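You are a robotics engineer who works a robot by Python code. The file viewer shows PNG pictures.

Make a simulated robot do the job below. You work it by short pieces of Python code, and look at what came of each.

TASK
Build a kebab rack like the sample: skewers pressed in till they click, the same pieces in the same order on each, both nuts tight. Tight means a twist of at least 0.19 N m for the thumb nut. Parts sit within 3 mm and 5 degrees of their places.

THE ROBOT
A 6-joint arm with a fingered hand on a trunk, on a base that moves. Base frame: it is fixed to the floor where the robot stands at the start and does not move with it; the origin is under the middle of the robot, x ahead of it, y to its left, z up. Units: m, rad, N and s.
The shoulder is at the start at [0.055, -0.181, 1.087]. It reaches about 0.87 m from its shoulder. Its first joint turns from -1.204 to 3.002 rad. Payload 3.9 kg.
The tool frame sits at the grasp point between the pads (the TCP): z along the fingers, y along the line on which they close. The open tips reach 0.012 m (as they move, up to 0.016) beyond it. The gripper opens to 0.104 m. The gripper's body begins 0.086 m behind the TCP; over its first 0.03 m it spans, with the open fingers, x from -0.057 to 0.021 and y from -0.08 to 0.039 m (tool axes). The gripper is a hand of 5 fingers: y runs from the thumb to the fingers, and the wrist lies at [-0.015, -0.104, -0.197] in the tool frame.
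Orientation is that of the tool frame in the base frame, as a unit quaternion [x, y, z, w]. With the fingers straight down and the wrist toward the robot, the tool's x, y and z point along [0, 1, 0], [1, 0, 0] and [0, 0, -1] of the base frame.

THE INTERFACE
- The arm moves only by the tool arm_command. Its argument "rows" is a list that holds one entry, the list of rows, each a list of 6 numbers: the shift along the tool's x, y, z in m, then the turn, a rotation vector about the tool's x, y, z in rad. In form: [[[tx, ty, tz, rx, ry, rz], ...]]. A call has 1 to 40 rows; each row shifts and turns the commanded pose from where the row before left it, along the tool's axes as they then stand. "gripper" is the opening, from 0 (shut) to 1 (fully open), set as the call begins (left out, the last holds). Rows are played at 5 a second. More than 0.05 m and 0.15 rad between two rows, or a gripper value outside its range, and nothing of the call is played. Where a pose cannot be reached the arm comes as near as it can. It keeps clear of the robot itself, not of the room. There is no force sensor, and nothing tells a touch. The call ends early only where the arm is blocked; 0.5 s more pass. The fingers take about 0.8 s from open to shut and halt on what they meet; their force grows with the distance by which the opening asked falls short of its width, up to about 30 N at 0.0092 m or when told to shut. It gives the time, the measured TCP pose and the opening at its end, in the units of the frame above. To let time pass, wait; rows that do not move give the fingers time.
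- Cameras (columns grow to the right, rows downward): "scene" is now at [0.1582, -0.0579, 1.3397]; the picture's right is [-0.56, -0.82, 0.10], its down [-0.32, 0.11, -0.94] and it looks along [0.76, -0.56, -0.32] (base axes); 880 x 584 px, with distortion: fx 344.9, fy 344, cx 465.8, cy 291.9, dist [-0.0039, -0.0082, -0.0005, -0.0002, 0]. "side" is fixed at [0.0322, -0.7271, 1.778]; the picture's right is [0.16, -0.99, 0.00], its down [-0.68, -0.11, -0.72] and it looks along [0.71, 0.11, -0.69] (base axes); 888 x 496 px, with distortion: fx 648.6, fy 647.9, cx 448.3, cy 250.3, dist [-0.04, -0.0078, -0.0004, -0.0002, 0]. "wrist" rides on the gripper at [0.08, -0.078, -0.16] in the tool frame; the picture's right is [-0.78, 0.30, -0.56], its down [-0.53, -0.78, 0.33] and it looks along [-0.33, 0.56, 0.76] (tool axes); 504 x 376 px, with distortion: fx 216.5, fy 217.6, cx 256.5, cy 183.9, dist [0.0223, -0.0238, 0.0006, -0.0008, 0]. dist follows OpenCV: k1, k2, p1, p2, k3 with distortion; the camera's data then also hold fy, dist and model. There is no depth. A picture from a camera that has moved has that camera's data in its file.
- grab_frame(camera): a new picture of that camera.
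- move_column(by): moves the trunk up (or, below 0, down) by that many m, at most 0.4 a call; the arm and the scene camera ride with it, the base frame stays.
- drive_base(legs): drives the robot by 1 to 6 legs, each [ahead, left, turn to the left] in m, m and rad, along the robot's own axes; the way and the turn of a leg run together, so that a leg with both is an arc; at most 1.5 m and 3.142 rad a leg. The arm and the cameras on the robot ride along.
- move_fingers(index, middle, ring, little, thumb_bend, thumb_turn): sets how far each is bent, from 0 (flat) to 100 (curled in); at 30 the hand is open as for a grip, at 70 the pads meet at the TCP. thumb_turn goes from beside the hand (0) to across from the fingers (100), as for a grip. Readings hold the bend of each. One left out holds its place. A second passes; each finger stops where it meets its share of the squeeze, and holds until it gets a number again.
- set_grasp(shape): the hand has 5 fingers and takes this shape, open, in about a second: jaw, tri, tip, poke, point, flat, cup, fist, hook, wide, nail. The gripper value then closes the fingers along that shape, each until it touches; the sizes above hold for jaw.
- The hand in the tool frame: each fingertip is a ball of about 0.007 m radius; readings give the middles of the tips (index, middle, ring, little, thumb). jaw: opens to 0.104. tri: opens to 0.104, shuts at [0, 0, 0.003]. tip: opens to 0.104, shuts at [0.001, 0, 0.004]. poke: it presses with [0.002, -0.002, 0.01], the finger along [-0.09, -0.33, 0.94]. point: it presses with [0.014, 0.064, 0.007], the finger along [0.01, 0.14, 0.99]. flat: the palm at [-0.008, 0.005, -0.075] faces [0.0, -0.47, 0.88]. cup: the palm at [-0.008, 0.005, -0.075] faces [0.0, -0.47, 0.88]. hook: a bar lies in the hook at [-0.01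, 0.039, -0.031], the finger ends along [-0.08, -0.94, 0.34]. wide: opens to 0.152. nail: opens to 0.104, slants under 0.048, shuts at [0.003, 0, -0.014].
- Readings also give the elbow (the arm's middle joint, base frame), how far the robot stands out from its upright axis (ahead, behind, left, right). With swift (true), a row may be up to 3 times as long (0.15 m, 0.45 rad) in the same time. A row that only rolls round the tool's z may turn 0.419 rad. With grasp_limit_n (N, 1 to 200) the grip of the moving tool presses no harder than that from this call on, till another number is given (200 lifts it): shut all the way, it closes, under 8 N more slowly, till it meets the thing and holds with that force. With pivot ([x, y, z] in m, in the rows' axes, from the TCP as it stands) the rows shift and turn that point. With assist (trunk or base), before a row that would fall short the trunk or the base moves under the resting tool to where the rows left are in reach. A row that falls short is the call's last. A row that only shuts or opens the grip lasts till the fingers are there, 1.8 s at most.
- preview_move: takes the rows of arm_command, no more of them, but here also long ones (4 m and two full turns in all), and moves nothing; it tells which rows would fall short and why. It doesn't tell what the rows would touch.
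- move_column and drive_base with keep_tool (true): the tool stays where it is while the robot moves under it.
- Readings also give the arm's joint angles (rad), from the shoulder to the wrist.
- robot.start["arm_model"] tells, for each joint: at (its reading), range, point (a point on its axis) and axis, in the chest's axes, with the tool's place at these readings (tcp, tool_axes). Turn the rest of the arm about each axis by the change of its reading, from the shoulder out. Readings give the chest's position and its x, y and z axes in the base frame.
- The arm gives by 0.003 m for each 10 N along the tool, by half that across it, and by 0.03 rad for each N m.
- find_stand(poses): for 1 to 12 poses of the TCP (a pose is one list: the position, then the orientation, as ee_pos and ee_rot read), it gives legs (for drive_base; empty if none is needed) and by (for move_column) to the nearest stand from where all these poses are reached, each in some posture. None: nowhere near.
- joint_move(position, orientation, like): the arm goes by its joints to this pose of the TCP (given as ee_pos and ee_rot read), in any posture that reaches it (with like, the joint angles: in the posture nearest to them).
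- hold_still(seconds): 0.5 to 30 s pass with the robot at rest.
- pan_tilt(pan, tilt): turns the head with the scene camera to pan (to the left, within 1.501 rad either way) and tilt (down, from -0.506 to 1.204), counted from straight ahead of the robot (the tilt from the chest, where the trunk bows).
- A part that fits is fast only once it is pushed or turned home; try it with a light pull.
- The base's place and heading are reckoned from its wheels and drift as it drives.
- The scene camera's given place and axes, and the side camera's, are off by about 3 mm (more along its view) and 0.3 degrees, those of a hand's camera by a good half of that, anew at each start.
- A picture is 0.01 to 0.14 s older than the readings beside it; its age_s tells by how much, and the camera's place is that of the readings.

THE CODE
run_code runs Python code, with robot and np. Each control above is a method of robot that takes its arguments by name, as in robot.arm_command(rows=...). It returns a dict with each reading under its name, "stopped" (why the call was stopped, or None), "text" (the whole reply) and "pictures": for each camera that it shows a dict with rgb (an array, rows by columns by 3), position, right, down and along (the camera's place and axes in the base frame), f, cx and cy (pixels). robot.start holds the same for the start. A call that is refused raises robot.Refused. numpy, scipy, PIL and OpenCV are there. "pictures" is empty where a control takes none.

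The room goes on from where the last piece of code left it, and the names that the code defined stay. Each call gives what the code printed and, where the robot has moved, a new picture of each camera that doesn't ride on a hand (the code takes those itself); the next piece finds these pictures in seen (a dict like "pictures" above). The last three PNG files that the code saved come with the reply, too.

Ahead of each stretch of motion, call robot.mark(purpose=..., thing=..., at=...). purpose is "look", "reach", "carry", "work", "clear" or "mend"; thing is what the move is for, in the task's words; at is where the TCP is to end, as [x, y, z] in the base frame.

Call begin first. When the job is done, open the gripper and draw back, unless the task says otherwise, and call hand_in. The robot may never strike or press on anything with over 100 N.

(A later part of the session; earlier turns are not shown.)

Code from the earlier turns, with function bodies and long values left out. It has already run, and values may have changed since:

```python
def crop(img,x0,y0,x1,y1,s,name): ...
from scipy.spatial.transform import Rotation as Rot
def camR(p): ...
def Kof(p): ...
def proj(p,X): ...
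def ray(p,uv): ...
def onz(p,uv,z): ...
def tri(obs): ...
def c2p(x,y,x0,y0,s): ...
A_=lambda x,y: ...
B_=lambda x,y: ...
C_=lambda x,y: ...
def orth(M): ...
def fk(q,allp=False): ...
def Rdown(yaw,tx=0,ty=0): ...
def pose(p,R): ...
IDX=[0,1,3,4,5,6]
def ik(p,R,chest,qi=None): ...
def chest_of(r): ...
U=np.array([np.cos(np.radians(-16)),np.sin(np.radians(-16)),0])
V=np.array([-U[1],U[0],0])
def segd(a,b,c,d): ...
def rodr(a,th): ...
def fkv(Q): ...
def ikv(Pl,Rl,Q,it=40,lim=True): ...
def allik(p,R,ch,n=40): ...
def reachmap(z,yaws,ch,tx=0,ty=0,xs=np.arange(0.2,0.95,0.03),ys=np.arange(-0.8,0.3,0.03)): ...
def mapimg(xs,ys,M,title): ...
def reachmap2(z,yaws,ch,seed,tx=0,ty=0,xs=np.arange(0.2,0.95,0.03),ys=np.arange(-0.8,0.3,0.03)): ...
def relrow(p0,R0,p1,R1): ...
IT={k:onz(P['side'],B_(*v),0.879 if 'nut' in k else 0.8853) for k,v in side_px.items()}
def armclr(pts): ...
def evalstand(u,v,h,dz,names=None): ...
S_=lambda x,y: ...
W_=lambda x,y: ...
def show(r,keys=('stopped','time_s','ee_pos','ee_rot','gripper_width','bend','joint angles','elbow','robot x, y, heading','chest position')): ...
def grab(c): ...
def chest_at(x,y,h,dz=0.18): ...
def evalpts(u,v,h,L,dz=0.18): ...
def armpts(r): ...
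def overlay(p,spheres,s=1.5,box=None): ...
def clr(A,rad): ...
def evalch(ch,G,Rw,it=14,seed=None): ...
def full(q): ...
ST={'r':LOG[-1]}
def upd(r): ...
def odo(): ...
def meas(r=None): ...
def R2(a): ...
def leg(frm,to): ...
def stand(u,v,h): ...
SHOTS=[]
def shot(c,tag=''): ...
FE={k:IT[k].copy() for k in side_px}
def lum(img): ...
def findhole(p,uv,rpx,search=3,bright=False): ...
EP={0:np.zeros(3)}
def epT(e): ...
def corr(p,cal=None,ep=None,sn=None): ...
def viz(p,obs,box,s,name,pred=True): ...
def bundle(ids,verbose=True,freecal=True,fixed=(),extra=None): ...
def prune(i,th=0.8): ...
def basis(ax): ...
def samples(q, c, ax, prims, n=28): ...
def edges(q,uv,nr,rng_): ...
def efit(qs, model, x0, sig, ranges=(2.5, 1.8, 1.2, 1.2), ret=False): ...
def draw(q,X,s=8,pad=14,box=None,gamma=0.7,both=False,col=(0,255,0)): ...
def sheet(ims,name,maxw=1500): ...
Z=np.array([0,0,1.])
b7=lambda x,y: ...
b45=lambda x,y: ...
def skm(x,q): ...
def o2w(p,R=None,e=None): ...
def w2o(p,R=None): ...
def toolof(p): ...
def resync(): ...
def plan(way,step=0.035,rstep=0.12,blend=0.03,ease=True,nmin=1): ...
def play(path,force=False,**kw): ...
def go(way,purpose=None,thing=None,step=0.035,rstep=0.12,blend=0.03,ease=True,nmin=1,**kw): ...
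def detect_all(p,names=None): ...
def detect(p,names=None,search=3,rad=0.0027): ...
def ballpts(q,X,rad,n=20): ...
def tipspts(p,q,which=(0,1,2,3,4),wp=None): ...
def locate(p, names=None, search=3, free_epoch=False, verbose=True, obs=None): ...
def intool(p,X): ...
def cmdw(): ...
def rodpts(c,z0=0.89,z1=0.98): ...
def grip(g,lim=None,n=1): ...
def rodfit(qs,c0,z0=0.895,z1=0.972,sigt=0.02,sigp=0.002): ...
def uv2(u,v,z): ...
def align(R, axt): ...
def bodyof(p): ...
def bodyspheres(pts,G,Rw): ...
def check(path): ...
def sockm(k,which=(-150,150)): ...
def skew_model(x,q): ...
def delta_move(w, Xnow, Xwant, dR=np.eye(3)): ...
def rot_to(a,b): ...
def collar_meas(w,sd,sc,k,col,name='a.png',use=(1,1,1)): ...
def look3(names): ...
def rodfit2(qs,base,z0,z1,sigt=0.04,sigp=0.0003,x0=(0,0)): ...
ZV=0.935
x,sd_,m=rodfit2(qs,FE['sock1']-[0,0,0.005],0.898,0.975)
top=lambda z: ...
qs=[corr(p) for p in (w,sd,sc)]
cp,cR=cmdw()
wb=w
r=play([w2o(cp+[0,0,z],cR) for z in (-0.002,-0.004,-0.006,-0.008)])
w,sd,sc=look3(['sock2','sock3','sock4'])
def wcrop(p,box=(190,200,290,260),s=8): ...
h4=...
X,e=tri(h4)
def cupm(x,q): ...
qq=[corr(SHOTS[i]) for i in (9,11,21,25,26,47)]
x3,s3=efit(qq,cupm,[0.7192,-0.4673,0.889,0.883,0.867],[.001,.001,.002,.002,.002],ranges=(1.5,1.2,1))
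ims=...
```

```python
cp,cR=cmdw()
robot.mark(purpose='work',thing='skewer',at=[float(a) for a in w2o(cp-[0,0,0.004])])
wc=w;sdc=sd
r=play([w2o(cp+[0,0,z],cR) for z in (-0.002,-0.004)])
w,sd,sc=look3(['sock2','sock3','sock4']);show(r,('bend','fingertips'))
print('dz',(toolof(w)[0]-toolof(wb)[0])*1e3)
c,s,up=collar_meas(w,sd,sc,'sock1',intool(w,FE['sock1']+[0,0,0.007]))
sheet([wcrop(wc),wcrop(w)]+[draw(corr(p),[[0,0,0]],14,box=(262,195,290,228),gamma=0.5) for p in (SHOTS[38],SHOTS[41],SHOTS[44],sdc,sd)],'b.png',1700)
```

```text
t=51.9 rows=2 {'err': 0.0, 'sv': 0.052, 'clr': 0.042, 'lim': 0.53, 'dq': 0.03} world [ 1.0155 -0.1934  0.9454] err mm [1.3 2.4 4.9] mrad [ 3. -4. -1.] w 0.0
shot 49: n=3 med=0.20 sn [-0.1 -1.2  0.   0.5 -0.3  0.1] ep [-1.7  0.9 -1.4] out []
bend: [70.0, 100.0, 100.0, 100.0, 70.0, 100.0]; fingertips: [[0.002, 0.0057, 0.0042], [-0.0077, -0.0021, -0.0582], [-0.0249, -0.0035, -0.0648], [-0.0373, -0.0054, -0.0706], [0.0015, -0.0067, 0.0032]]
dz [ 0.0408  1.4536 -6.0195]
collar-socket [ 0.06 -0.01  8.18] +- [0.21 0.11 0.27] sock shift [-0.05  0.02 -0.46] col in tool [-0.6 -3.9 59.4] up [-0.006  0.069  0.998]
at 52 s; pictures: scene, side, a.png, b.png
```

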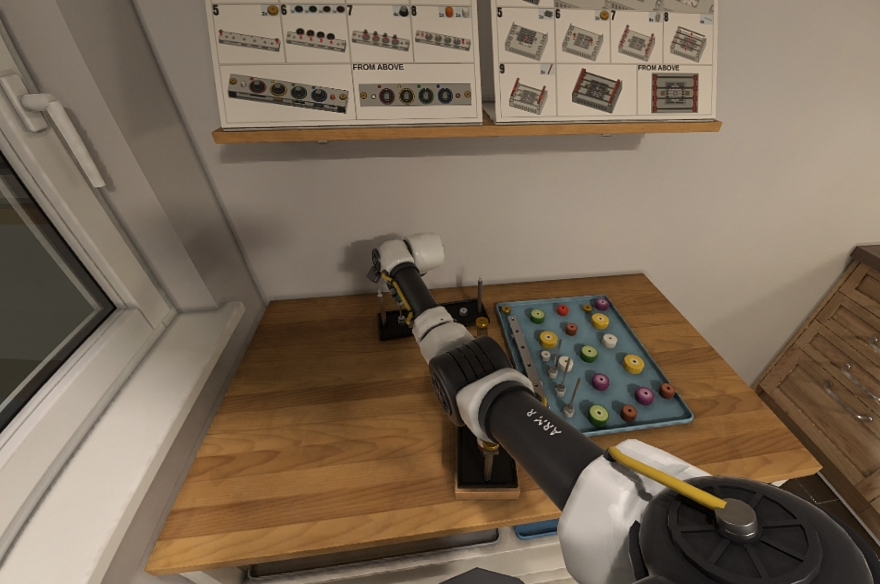

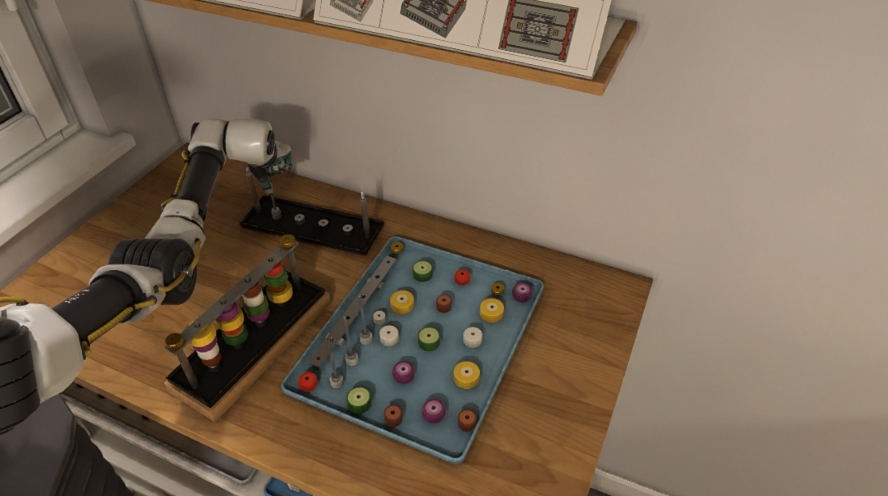

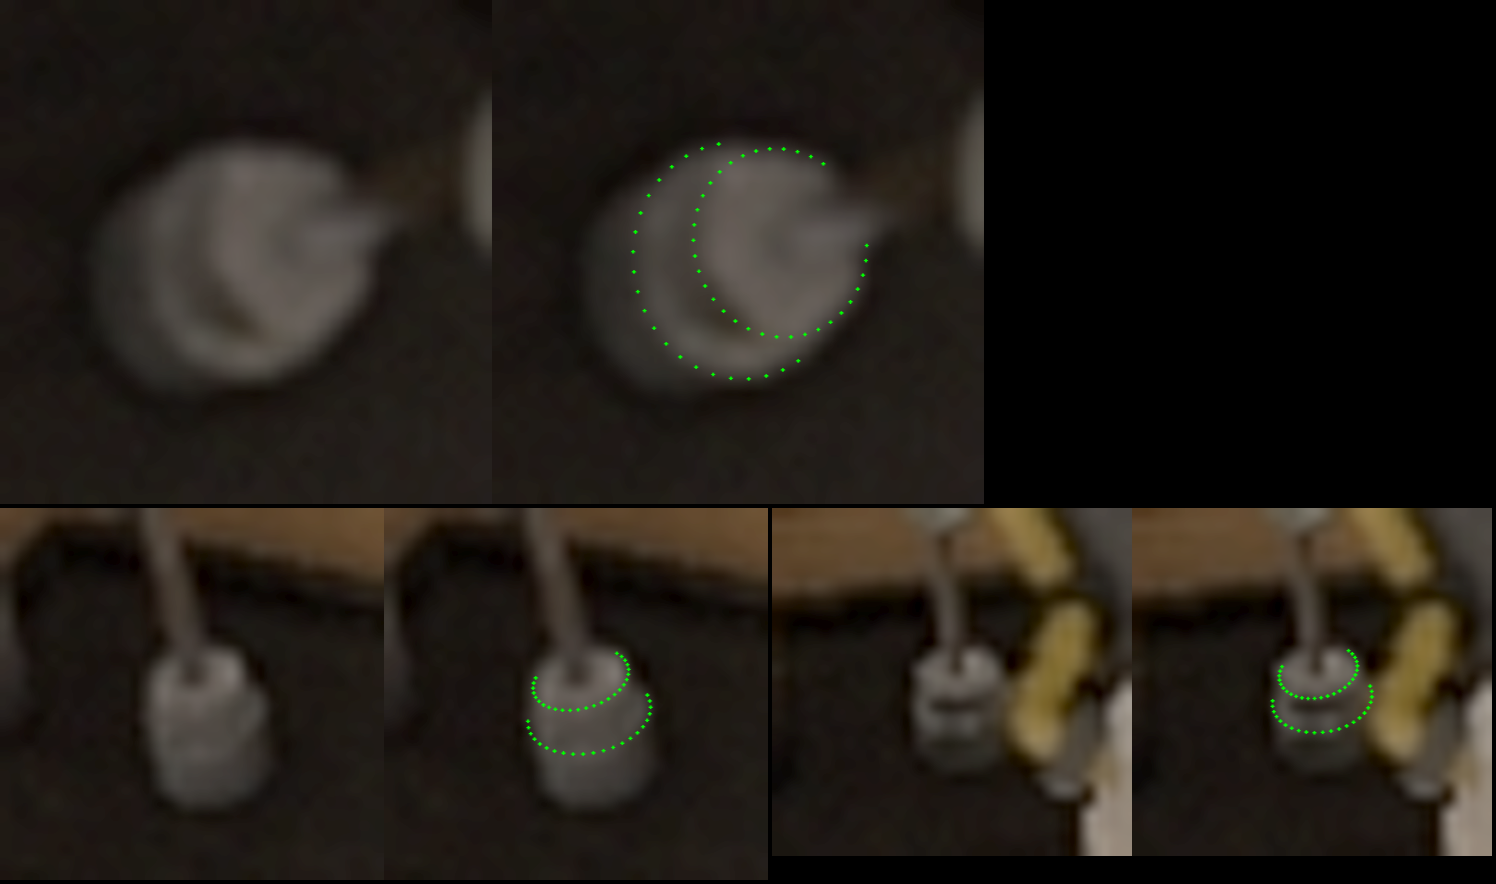

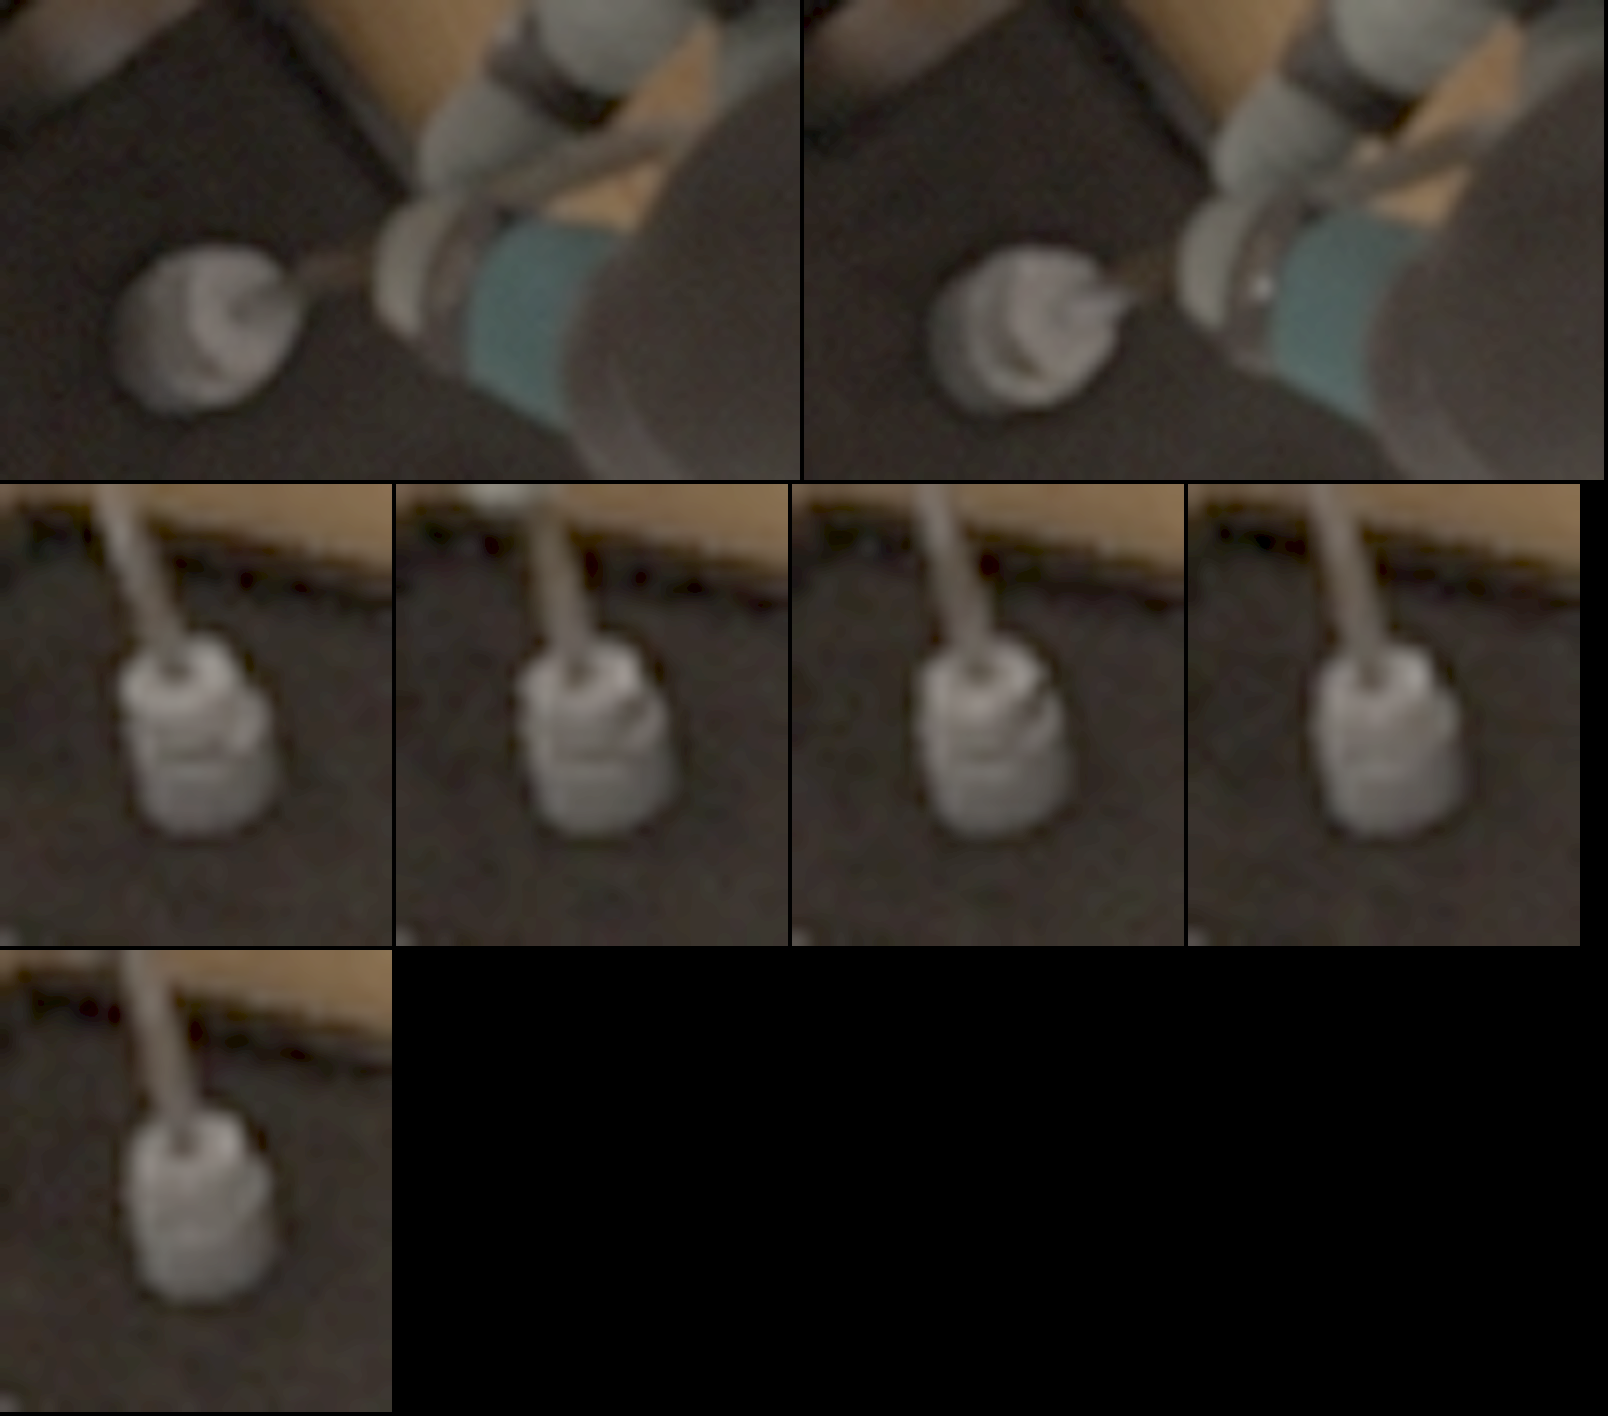

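```python
cp,cR=cmdw()
robot.mark(purpose='work',thing='skewer',at=[float(a) for a in w2o(cp+[0,0,0.012])])
r=play([w2o(cp+[0,0,z],cR) for z in (0.003,0.006)])
wa,sda,sca=look3(['sock2','sock3','sock4']);show(r,('bend','fingertips'))
c,s,up=collar_meas(wa,sda,sca,'sock1',intool(wa,FE['sock1']+[0,0,0.0075]))
r=play([w2o(cp+[0,0,z],cR) for z in (0.007,0.009,0.012)],grasp_limit_n=4,gripper=0)
w,sd,sc=look3(['sock2','sock3','sock4']);show(r,('bend','fingertips'))
print('dz',(toolof(w)[0]-toolof(wa)[0])*1e3)
c,s,up=collar_meas(w,sd,sc,'sock1',intool(w,FE['sock1']+[0,0,0.009]))
sheet([wcrop(wa),wcrop(w)]+[draw(corr(p),[[0,0,0]],14,box=(262,195,290,228),gamma=0.5) for p in (SHOTS[41],sda,sd)],'b.png',1700)
```

```text
t=52.6 rows=2 {'err': 0.0, 'sv': 0.052, 'clr': 0.043, 'lim': 0.54, 'dq': 0.02} world [ 1.0153 -0.1943  0.9456] err mm [ 1.1  1.5 -0.9] mrad [ 2.  5. -0.] w 0.0
shot 52: n=3 med=0.10 sn [-1.1 -1.  -0.2  0.3 -0.3  0.4] ep [-1.7  0.9 -1.4] out []
bend: [70.0, 100.0, 100.0, 100.0, 70.0, 100.0]; fingertips: [[0.002, 0.0057, 0.0042], [-0.0075, -0.002, -0.0586], [-0.0249, -0.0035, -0.0648], [-0.0373, -0.0054, -0.0706], [0.0015, -0.0067, 0.0032]]
collar-socket [-0.02  0.09  8.35] +- [0.21 0.11 0.27] sock shift [-0.22 -0.24 -0.41] col in tool [-0.4 -4.  59.2] up [0.    0.062 0.998]
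t=53.7 rows=3 {'err': 0.0, 'sv': 0.056, 'clr': 0.038, 'lim': 0.54, 'dq': 0.01} world [ 1.0144 -0.194   0.949 ] err mm [ 0.2  1.8 -3.5] mrad [ 2.  5. -0.] w 0.0
shot 55: n=3 med=0.09 sn [ 0.3 -1.4  0.6  0.6  0.1  0.1] ep [-1.7  0.9 -1.4] out []
bend: [67.0, 100.0, 100.0, 100.0, 70.0, 100.0]; fingertips: [[0.0008, 0.0083, 0.0049], [-0.0077, -0.002, -0.0573], [-0.025, -0.0052, -0.0636], [-0.0371, -0.0064, -0.0687], [0.0026, -0.0063, 0.003]]
dz [-1.2233 -0.0189  3.1114]
collar-socket [ 0.02 -0.14  8.16] +- [0.19 0.11 0.28] sock shift [ 0.15 -0.01 -0.35] col in tool [-0.6 -2.8 62.5] up [-0.021  0.06   0.998]
at 54 s; pictures: scene, side, a.png, b.png
```

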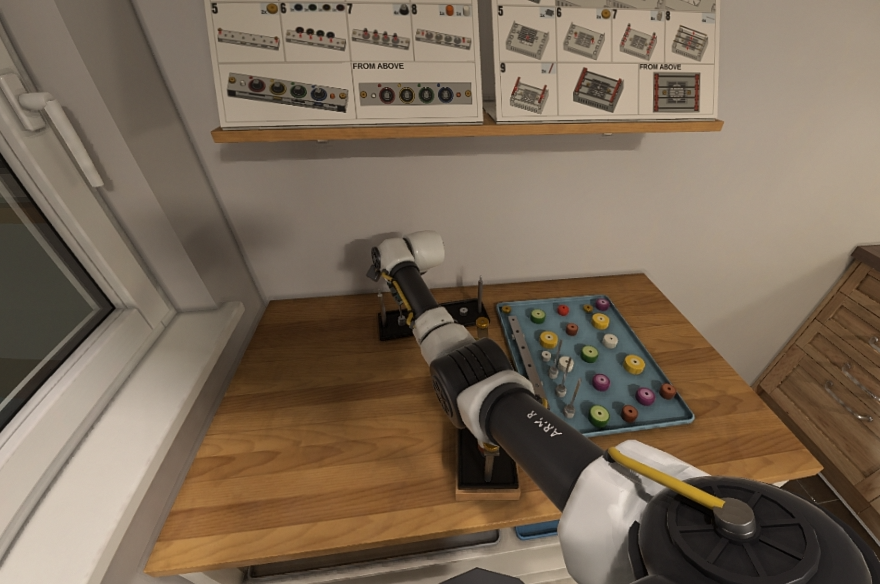

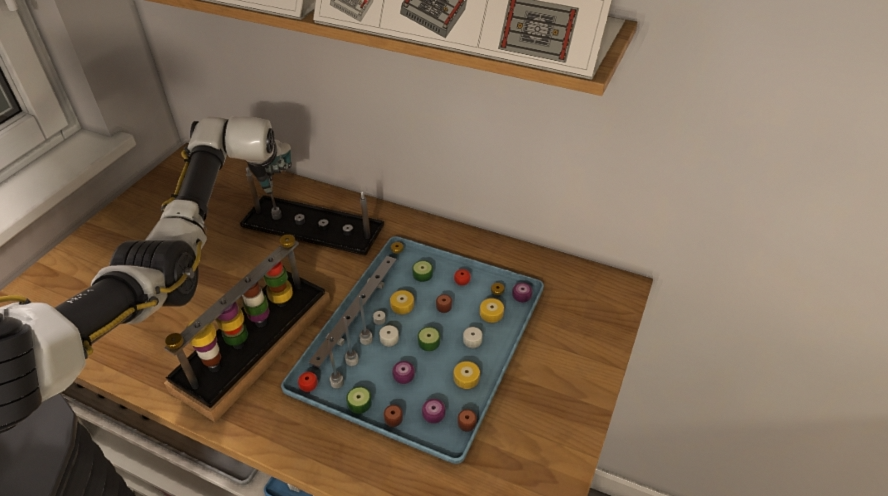

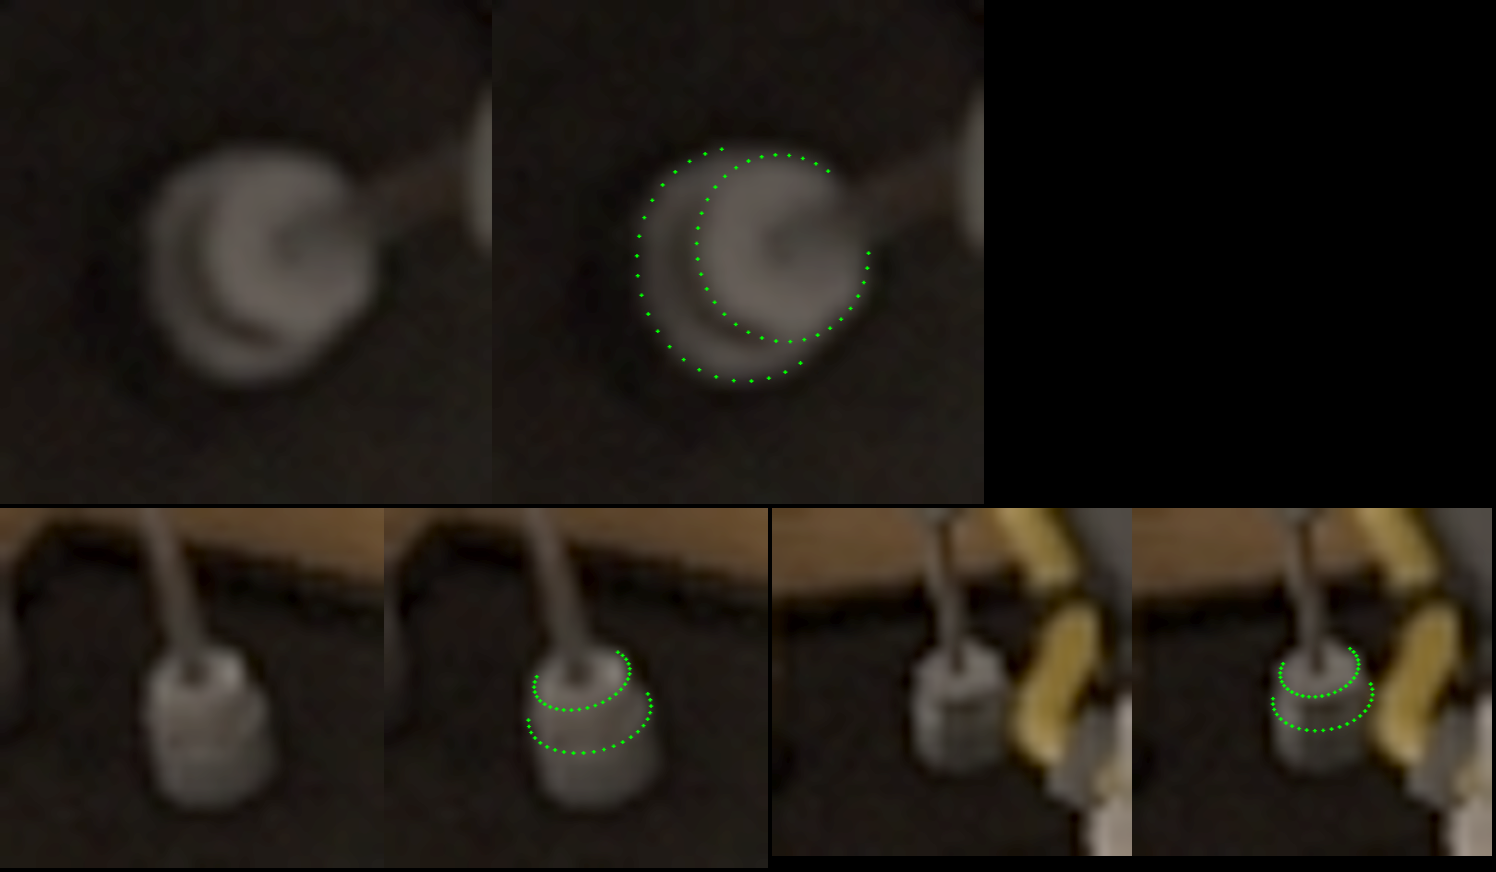

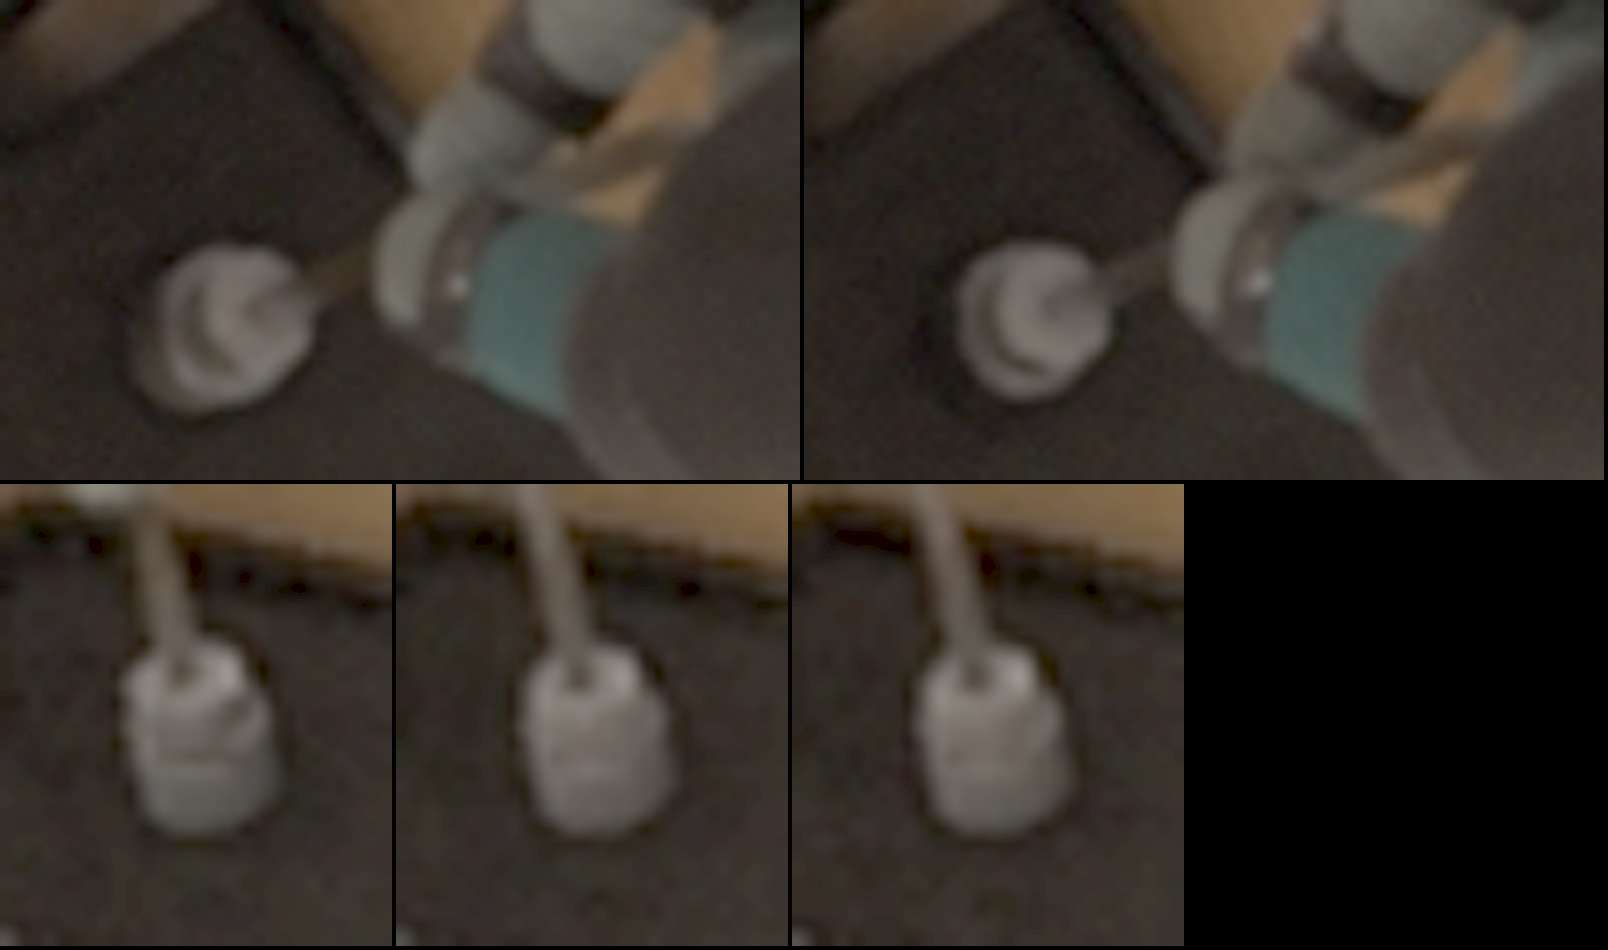

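```python
cp,cR=cmdw()
robot.mark(purpose='clear',thing='skewer',at=[float(a) for a in w2o(cp+[0,0,0.07])])
Rv=Rdown(12)
r=play([w2o(cp,cR)]+plan([w2o(cp+[0,0,0.04],cR),w2o(cp+[0,-0.005,0.07],Rv)],step=0.025),gripper=0.25)
w,sd,sc=look3(['sock2','sock3','sock4'])
def basew():
    o=odo();p=o2w(np.r_[o[:2],0]);return np.r_[p[:2],o[2]+EP[max(EP)][2]]
def drivecheck(tgt):
    b=basew();r_=ST['r'];ch=chest_of(r_);pp,R,pts,_=fkv(np.array(r_['joint angles'])[IDX][None])
    Rz0,t0=epT(EP[max(EP)]);pw=(pts[0]@ch[1].T+ch[0])@Rz0.T+t0;G=Rz0@(ch[1]@pp[0]+ch[0])+t0;Rw=Rz0@ch[1]@R[0];out=[]
    for s_ in np.linspace(0,1,15):
        Rz=Rot.from_rotvec([0,0,s_*(tgt[2]-b[2])]).as_matrix();b0=np.r_[b[:2],0];b1=b0+s_*np.r_[tgt[:2]-b[:2],0]
        out.append(((pw-b0)@Rz.T+b1,Rz@(G-b0)+b1,Rz@Rw))
    c=clr(*bodyspheres(*[np.array([o[k] for o in out]) for k in range(3)]))
    return round(float(c.min()),3),np.array([o[1] for o in out]),out[-1][2]
def drive(tgt,purpose,thing,minclr=0.01):
    c,G,Rw=drivecheck(tgt)
    if c<minclr: raise RuntimeError(f'drive clearance {c}')
    lg=leg(basew(),tgt);robot.mark(purpose=purpose,thing=thing,at=[round(float(a),4) for a in w2o(G[-1])])
    r=upd(robot.drive_base(legs=[lg]));ST['epoch']+=1;EP[ST['epoch']]=EP[ST['epoch']-1].copy();resync()
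    sc=shot('scene');o={k:v for k,v in detect(sc,search=4).items() if 'sock' not in k};locate(sc,obs=o,free_epoch=True,verbose=False)
    locate(sc,obs={k:v for k,v in detect(sc,search=1.3).items() if 'sock' not in k},free_epoch=True)
    b=basew();print(f"t={r['time_s']} drive",np.round(lg,3),'clr',c,'base u,v,h',round(np.r_[b[:2],0]@U,4),round(np.r_[b[:2],0]@V,4),round(np.degrees(b[2])+16,2),'tcp',o2w(meas()[0]))
    return sc
qs=[corr(SHOTS[i]) for i in (0,6,9,11,21,25)]
for k in (1,2,3):
    c0=FE['cup4'][:2]-(4-k)*(FE['cup4'][:2]-np.array([0.7196,-0.4665]))
    x,sd_=efit(qs,lambda x,q:samples(q,np.array([x[0],x[1],0]),Z,[('s',0.90,0.965,0.002,16),('c',0.8665,0.0109,'front')]),c0,[.001,.001],ranges=(1.5,1.2));print(k,c0,x);IT[f'sk{k}']=np.r_[x,0.88]
b=basew();print(np.r_[b[:2],0]@U,np.r_[b[:2],0]@V,np.degrees(b[2])+16)
def standcheck(tgt,path):
    ch=chest_at(tgt[0],tgt[1],np.degrees(tgt[2]));Q,e,sv,c,m,pw=evalch(ch,[a for a,b in path],[b for a,b in path],25)
    return dict(err=round(float(e.max()),4),sv=round(float(sv.min()),3),clr=round(float(c.min()),3),lim=round(float(m.min()),2))
for h in (20,16,12,8,4):
    tg=np.r_[b[:2],np.radians(h-16)];print(h,drivecheck(tg)[0])
    for k in (3,2,1): print('   ',k,[(y,standcheck(tg,[(np.r_[IT[f'sk{k}'][:2],z],Rdown(y)) for z in (0.955,1.0)])) for y in (-55,-35)])
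```

```text
t=56.2 rows=6 {'err': 0.0, 'sv': 0.059, 'clr': 0.037, 'lim': 0.54, 'dq': 0.05} world [ 1.0155 -0.203   1.0217] err mm [ 1.3 -2.2 -0.8] mrad [ 1. -6. -1.] w 0.0256
shot 58: n=3 med=0.08 sn [-0.3 -1.4  0.7  0.5 -0.1  0.1] ep [-1.7  0.9 -1.4] out []
1 [ 0.6232 -0.4397] [ 0.6236 -0.4403]
2 [ 0.6714 -0.4531] [ 0.6713 -0.4534]
3 [ 0.7196 -0.4665] [ 0.7194 -0.4666]
0.25646936165232437 0.02698245692466908 27.324106021821358
20 0.062
    3 [(-55, {'err': 0.0, 'sv': 0.054, 'clr': 0.081, 'lim': 0.13}), (-35, {'err': 0.0, 'sv': 0.037, 'clr': 0.095, 'lim': 0.39})]
    2 [(-55, {'err': 0.0, 'sv': 0.033, 'clr': 0.082, 'lim': 0.08}), (-35, {'err': 0.0277, 'sv': 0.01, 'clr': 0.098, 'lim': 0.21})]
    1 [(-55, {'err': 0.0069, 'sv': 0.004, 'clr': 0.078, 'lim': 0.1}), (-35, {'err': 0.0576, 'sv': 0.004, 'clr': 0.087, 'lim': 0.06})]
16 0.062
    3 [(-55, {'err': 0.0, 'sv': 0.07, 'clr': 0.071, 'lim': 0.15}), (-35, {'err': 0.0, 'sv': 0.056, 'clr': 0.095, 'lim': 0.29})]
    2 [(-55, {'err': 0.0, 'sv': 0.052, 'clr': 0.086, 'lim': 0.06}), (-35, {'err': 0.0, 'sv': 0.033, 'clr': 0.098, 'lim': 0.3})]
    1 [(-55, {'err': 0.0, 'sv': 0.033, 'clr': 0.084, 'lim': 0.01}), (-35, {'err': 0.0323, 'sv': 0.019, 'clr': 0.101, 'lim': 0.09})]
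12 0.062
    3 [(-55, {'err': 0.0, 'sv': 0.083, 'clr': 0.069, 'lim': 0.18}), (-35, {'err': 0.0, 'sv': 0.07, 'clr': 0.093, 'lim': 0.28})]
    2 [(-55, {'err': 0.0, 'sv': 0.066, 'clr': 0.081, 'lim': 0.1}), (-35, {'err': 0.0, 'sv': 0.051, 'clr': 0.093, 'lim': 0.22})]
    1 [(-55, {'err': 0.0, 'sv': 0.05, 'clr': 0.091, 'lim': 0.02}), (-35, {'err': 0.0, 'sv': 0.03, 'clr': 0.101, 'lim': 0.18})]
8 0.062
    3 [(-55, {'err': 0.0, 'sv': 0.094, 'clr': 0.056, 'lim': 0.23}), (-35, {'err': 0.0, 'sv': 0.081, 'clr': 0.071, 'lim': 0.29})]
    2 [(-55, {'err': 0.0, 'sv': 0.078, 'clr': 0.069, 'lim': 0.14}), (-35, {'err': 0.0, 'sv': 0.063, 'clr': 0.086, 'lim': 0.21})]
    1 [(-55, {'err': 0.0, 'sv': 0.063, 'clr': 0.083, 'lim': 0.07}), (-35, {'err': 0.0, 'sv': 0.046, 'clr': 0.101, 'lim': 0.16})]
4 0.062
    3 [(-55, {'err': 0.0, 'sv': 0.101, 'clr': 0.043, 'lim': 0.28}), (-35, {'err': 0.0, 'sv': 0.09, 'clr': 0.074, 'lim': 0.31})]
    2 [(-55, {'err': 0.0, 'sv': 0.087, 'clr': 0.055, 'lim': 0.19}), (-35, {'err': 0.0, 'sv': 0.074, 'clr': 0.086, 'lim': 0.22})]
    1 [(-55, {'err': 0.0, 'sv': 0.073, 'clr': 0.071, 'lim': 0.12}), (-35, {'err': 0.0, 'sv': 0.057, 'clr': 0.101, 'lim': 0.15})]
at 56 s; pictures: scene, side
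```

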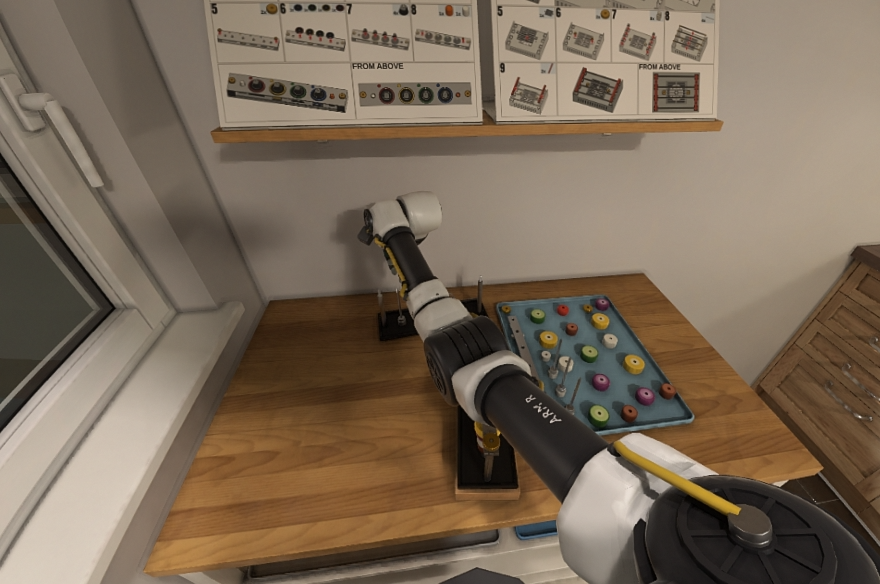

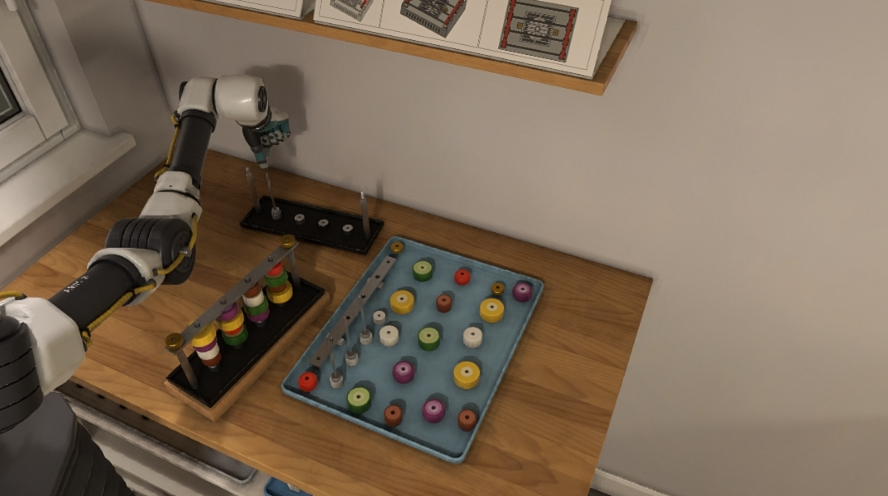

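```python
for h in (27.3,25,23,21):
    tg=np.r_[b[:2],np.radians(h-16)];print(h)
    print('   sk3',[(y,tuple(standcheck(tg,[(np.r_[IT['sk3'][:2],z],Rdown(y)) for z in (0.955,1.0)]).values())) for y in (-75,-65,-55,-45)])
    for s_ in ('sock2','sock3','sock4'): print('  ',s_,[(y,tuple(standcheck(tg,[(np.r_[FE[s_][:2],z],Rdown(y)) for z in (0.94,1.02)]).values())) for y in (-5,5,15)])
```

```text
27.3
   sk3 [(-75, (0.0179, 0.037, 0.063, 0.0)), (-65, (0.0, 0.022, 0.069, 0.1)), (-55, (0.0357, 0.021, 0.08, 0.11)), (-45, (0.0469, 0.009, 0.087, 0.33))]
   sock2 [(-5, (0.0, 0.059, 0.028, 0.56)), (5, (0.0, 0.056, 0.033, 0.59)), (15, (0.0, 0.047, 0.046, 0.62))]
   sock3 [(-5, (0.0, 0.062, 0.023, 0.66)), (5, (0.0, 0.057, 0.033, 0.69)), (15, (0.0, 0.047, 0.049, 0.68))]
   sock4 [(-5, (0.0, 0.06, 0.036, 0.69)), (5, (0.0, 0.053, 0.048, 0.69)), (15, (0.0, 0.04, 0.049, 0.67))]
25
   sk3 [(-75, (0.0187, 0.05, 0.064, 0.0)), (-65, (0.0, 0.039, 0.07, 0.04)), (-55, (0.0, 0.026, 0.078, 0.2)), (-45, (0.016, 0.014, 0.091, 0.37))]
   sock2 [(-5, (0.0, 0.051, 0.041, 0.51)), (5, (0.0, 0.047, 0.046, 0.54)), (15, (0.0, 0.037, 0.056, 0.57))]
   sock3 [(-5, (0.0, 0.055, 0.033, 0.61)), (5, (0.0, 0.05, 0.043, 0.64)), (15, (0.0, 0.038, 0.052, 0.61))]
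   sock4 [(-5, (0.0, 0.053, 0.043, 0.7)), (5, (0.0, 0.045, 0.056, 0.68)), (15, (0.0, 0.03, 0.048, 0.56))]
23
   sk3 [(-75, (0.0141, 0.059, 0.066, 0.0)), (-65, (0.0, 0.049, 0.071, 0.03)), (-55, (0.0, 0.04, 0.079, 0.15)), (-45, (0.0, 0.027, 0.09, 0.32))]
   sock2 [(-5, (0.0, 0.042, 0.054, 0.47)), (5, (0.0, 0.038, 0.06, 0.5)), (15, (0.0, 0.025, 0.056, 0.45))]
   sock3 [(-5, (0.0, 0.048, 0.043, 0.56)), (5, (0.0, 0.041, 0.055, 0.6)), (15, (0.0, 0.027, 0.051, 0.49))]
   sock4 [(-5, (0.0, 0.046, 0.051, 0.65)), (5, (0.0, 0.037, 0.055, 0.59)), (15, (0.0, 0.017, 0.047, 0.41))]
21
   sk3 [(-75, (0.0074, 0.067, 0.066, 0.0)), (-65, (0.0, 0.059, 0.069, 0.04)), (-55, (0.0, 0.05, 0.08, 0.13)), (-45, (0.0, 0.041, 0.091, 0.25))]
   sock2 [(-5, (0.0, 0.031, 0.071, 0.43)), (5, (0.0, 0.025, 0.065, 0.41)), (15, (0.0017, 0.007, 0.055, 0.12))]
   sock3 [(-5, (0.0, 0.039, 0.057, 0.52)), (5, (0.0, 0.031, 0.059, 0.49)), (15, (0.0, 0.001, 0.05, 0.23))]
   sock4 [(-5, (0.0, 0.038, 0.062, 0.55)), (5, (0.0, 0.026, 0.054, 0.47)), (15, (0.004, 0.008, 0.046, 0.15))]
at 56 s; pictures: none, as the robot has not moved
```

```python
sc=drive(np.r_[b[:2],np.radians(23.3-16)],'reach','skewer')
PIN=np.array([0.0003,0.0,0.0035])
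Rg=Rdown(-55)
r=go([(uv2(1.0,-0.06,1.025),Rdown(-5)),(uv2(0.92,-0.2,1.02),Rdown(-35)),(np.r_[IT['sk3'][:2],1.003],Rg)],'reach','skewer',step=0.04)
w=shot('wrist');locate(w,free_epoch=True);sd=shot('side')
def rodview(w,sd,c):
    sheet([draw(corr(p),np.vstack([tipspts(w,corr(p),(0,4)),rodpts(c,0.89,0.983)]),7,12,both=True,gamma=0.6) for p in (w,sd)],'a.png')
rodview(w,sd,IT['sk3']);print(intool(w,np.r_[IT['sk3'][:2],0.953])*1e3)
```

```text
shot 61: n=16 med=0.10 sn [-0.3 -0.5  0.  -0.  -0.   0.1] ep [-2.   1.5 -1.7] out []
t=57.3 drive [ 0.    0.   -0.07] clr 0.062 base u,v,h 0.2592 0.0219 23.35 tcp [ 1.0018 -0.2532  1.0222]
t=60.6 rows=12 {'err': 0.0, 'sv': 0.035, 'clr': 0.016, 'lim': 0.16, 'dq': 0.18} world [ 0.7187 -0.466   1.0039] err mm [-0.7  0.6  0.9] mrad [3. 3. 3.] w 0.0254
shot 62: n=14 med=0.09 sn [-0.1  0.   0.  -0.  -0.   0.4] ep [-1.5  1.1 -2.7] out []
[ 0.1013 -0.7015 50.7685]
at 61 s; pictures: scene, side, a.png
```

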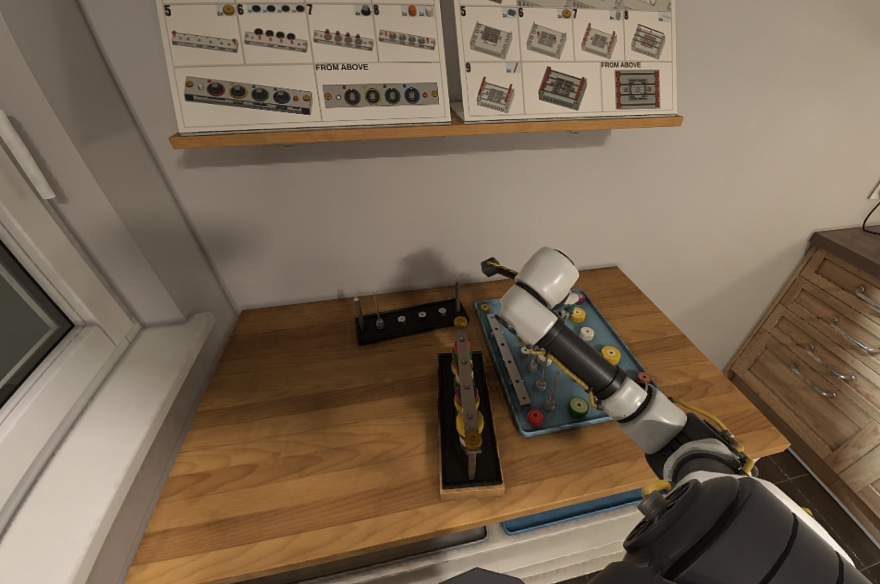

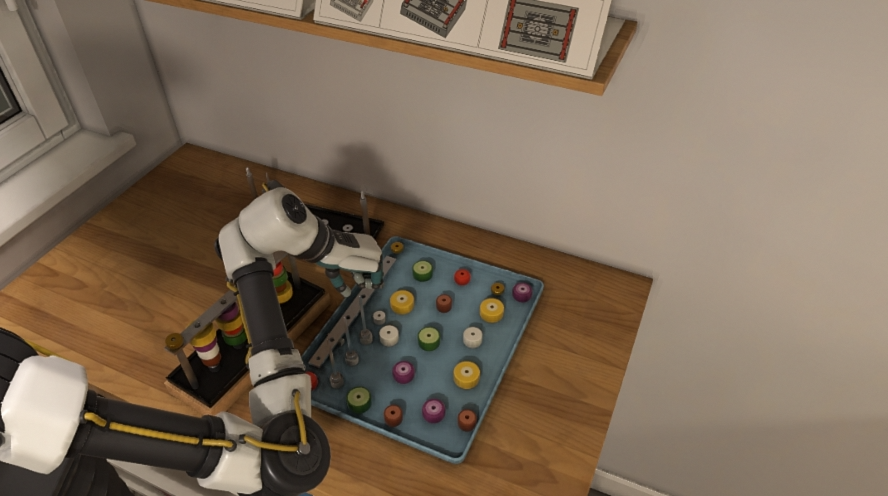

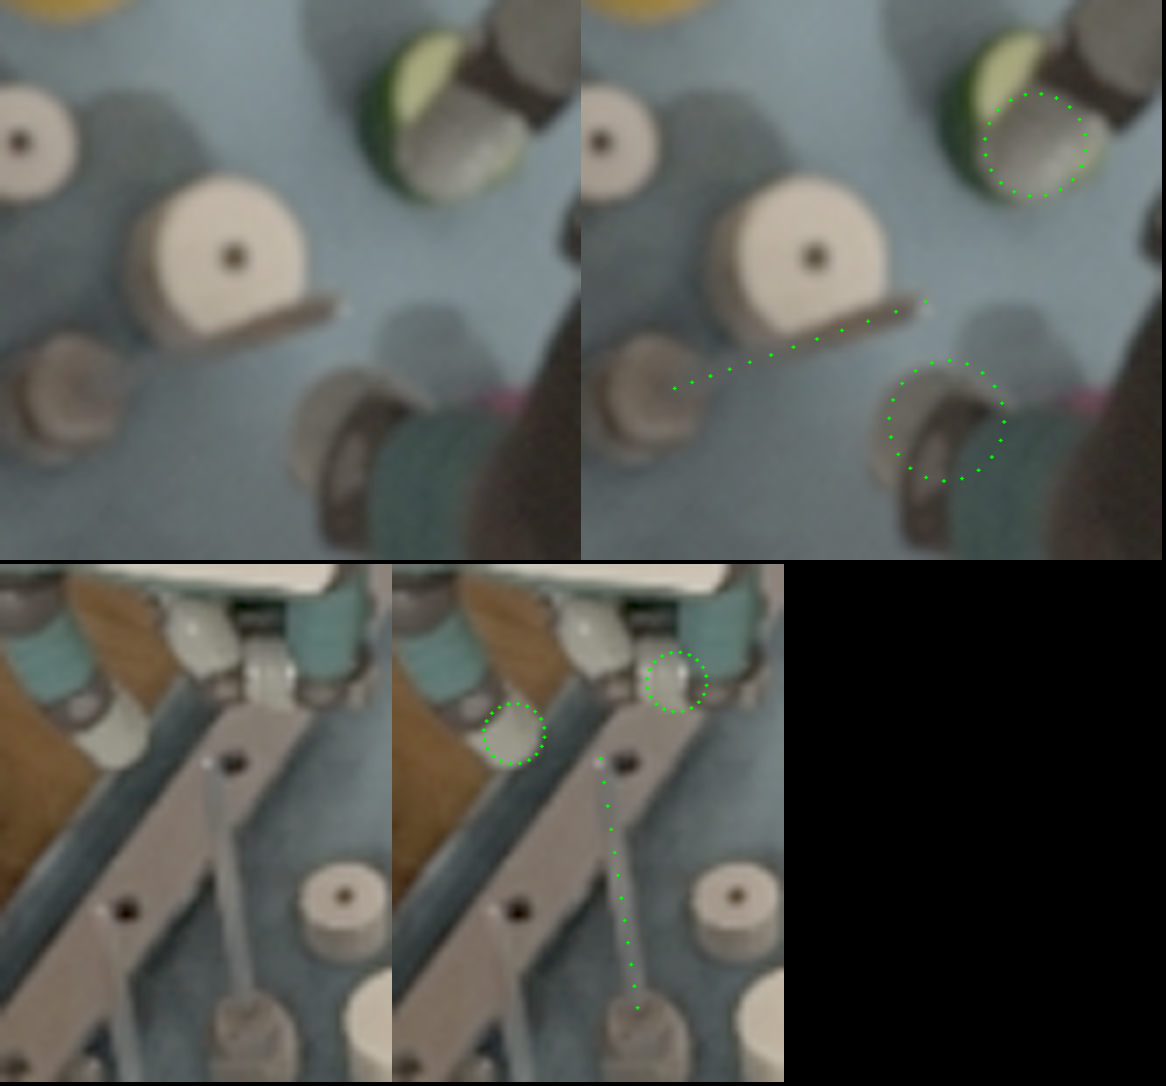

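```python
def tool_to(w,pt_tool,Xw,R=None):
    # command that brings the tool-frame point to Xw (orientation R, else as now)
    tp,tR=toolof(w);cp,cR=cmdw();R=tR if R is None else R
    return cp+(np.array(Xw)-R@pt_tool-tp),R@tR.T@cR
def rodpt(w,sd,c,z):
    qs=[corr(w),corr(sd)];global ZV;ZV=0.945
    x,s_,m=rodfit2(qs,np.r_[c[:2],0.874],0.90,0.975,sigt=0.01,sigp=0.0003);return np.r_[x[:2]+x[2:]*(z-0.874),z]
X=rodpt(w,sd,IT['sk3'],0.953);print(X)
r=go([tool_to(w,PIN,X)],'reach','skewer',step=0.02)
w=shot('wrist');locate(w);sd=shot('side');X=rodpt(w,sd,IT['sk3'],0.953);e=intool(w,X)-PIN;print('off',e*1e3)
if abs(e[0])<0.0008 and abs(e[1])<0.0015:
    grip(0,5);w=shot('wrist');locate(w);sd=shot('side')
rodview(w,sd,IT['sk3'])
```

```text
[ 0.7194 -0.4669  0.953 ]
t=61.8 rows=4 {'err': 0.0, 'sv': 0.039, 'clr': 0.08, 'lim': 0.17, 'dq': 0.04} world [ 0.7164 -0.4675  0.956 ] err mm [-2.5 -0.3  0.3] mrad [3. 3. 3.] w 0.0254
shot 64: n=12 med=0.14 sn [-0.7 -0.6  1.3  0.3  0.9  0.7] ep [-1.5  1.1 -2.7] out []
off [ 1.2251 -0.8743 -0.9433]
at 62 s; pictures: scene, side, a.png
```

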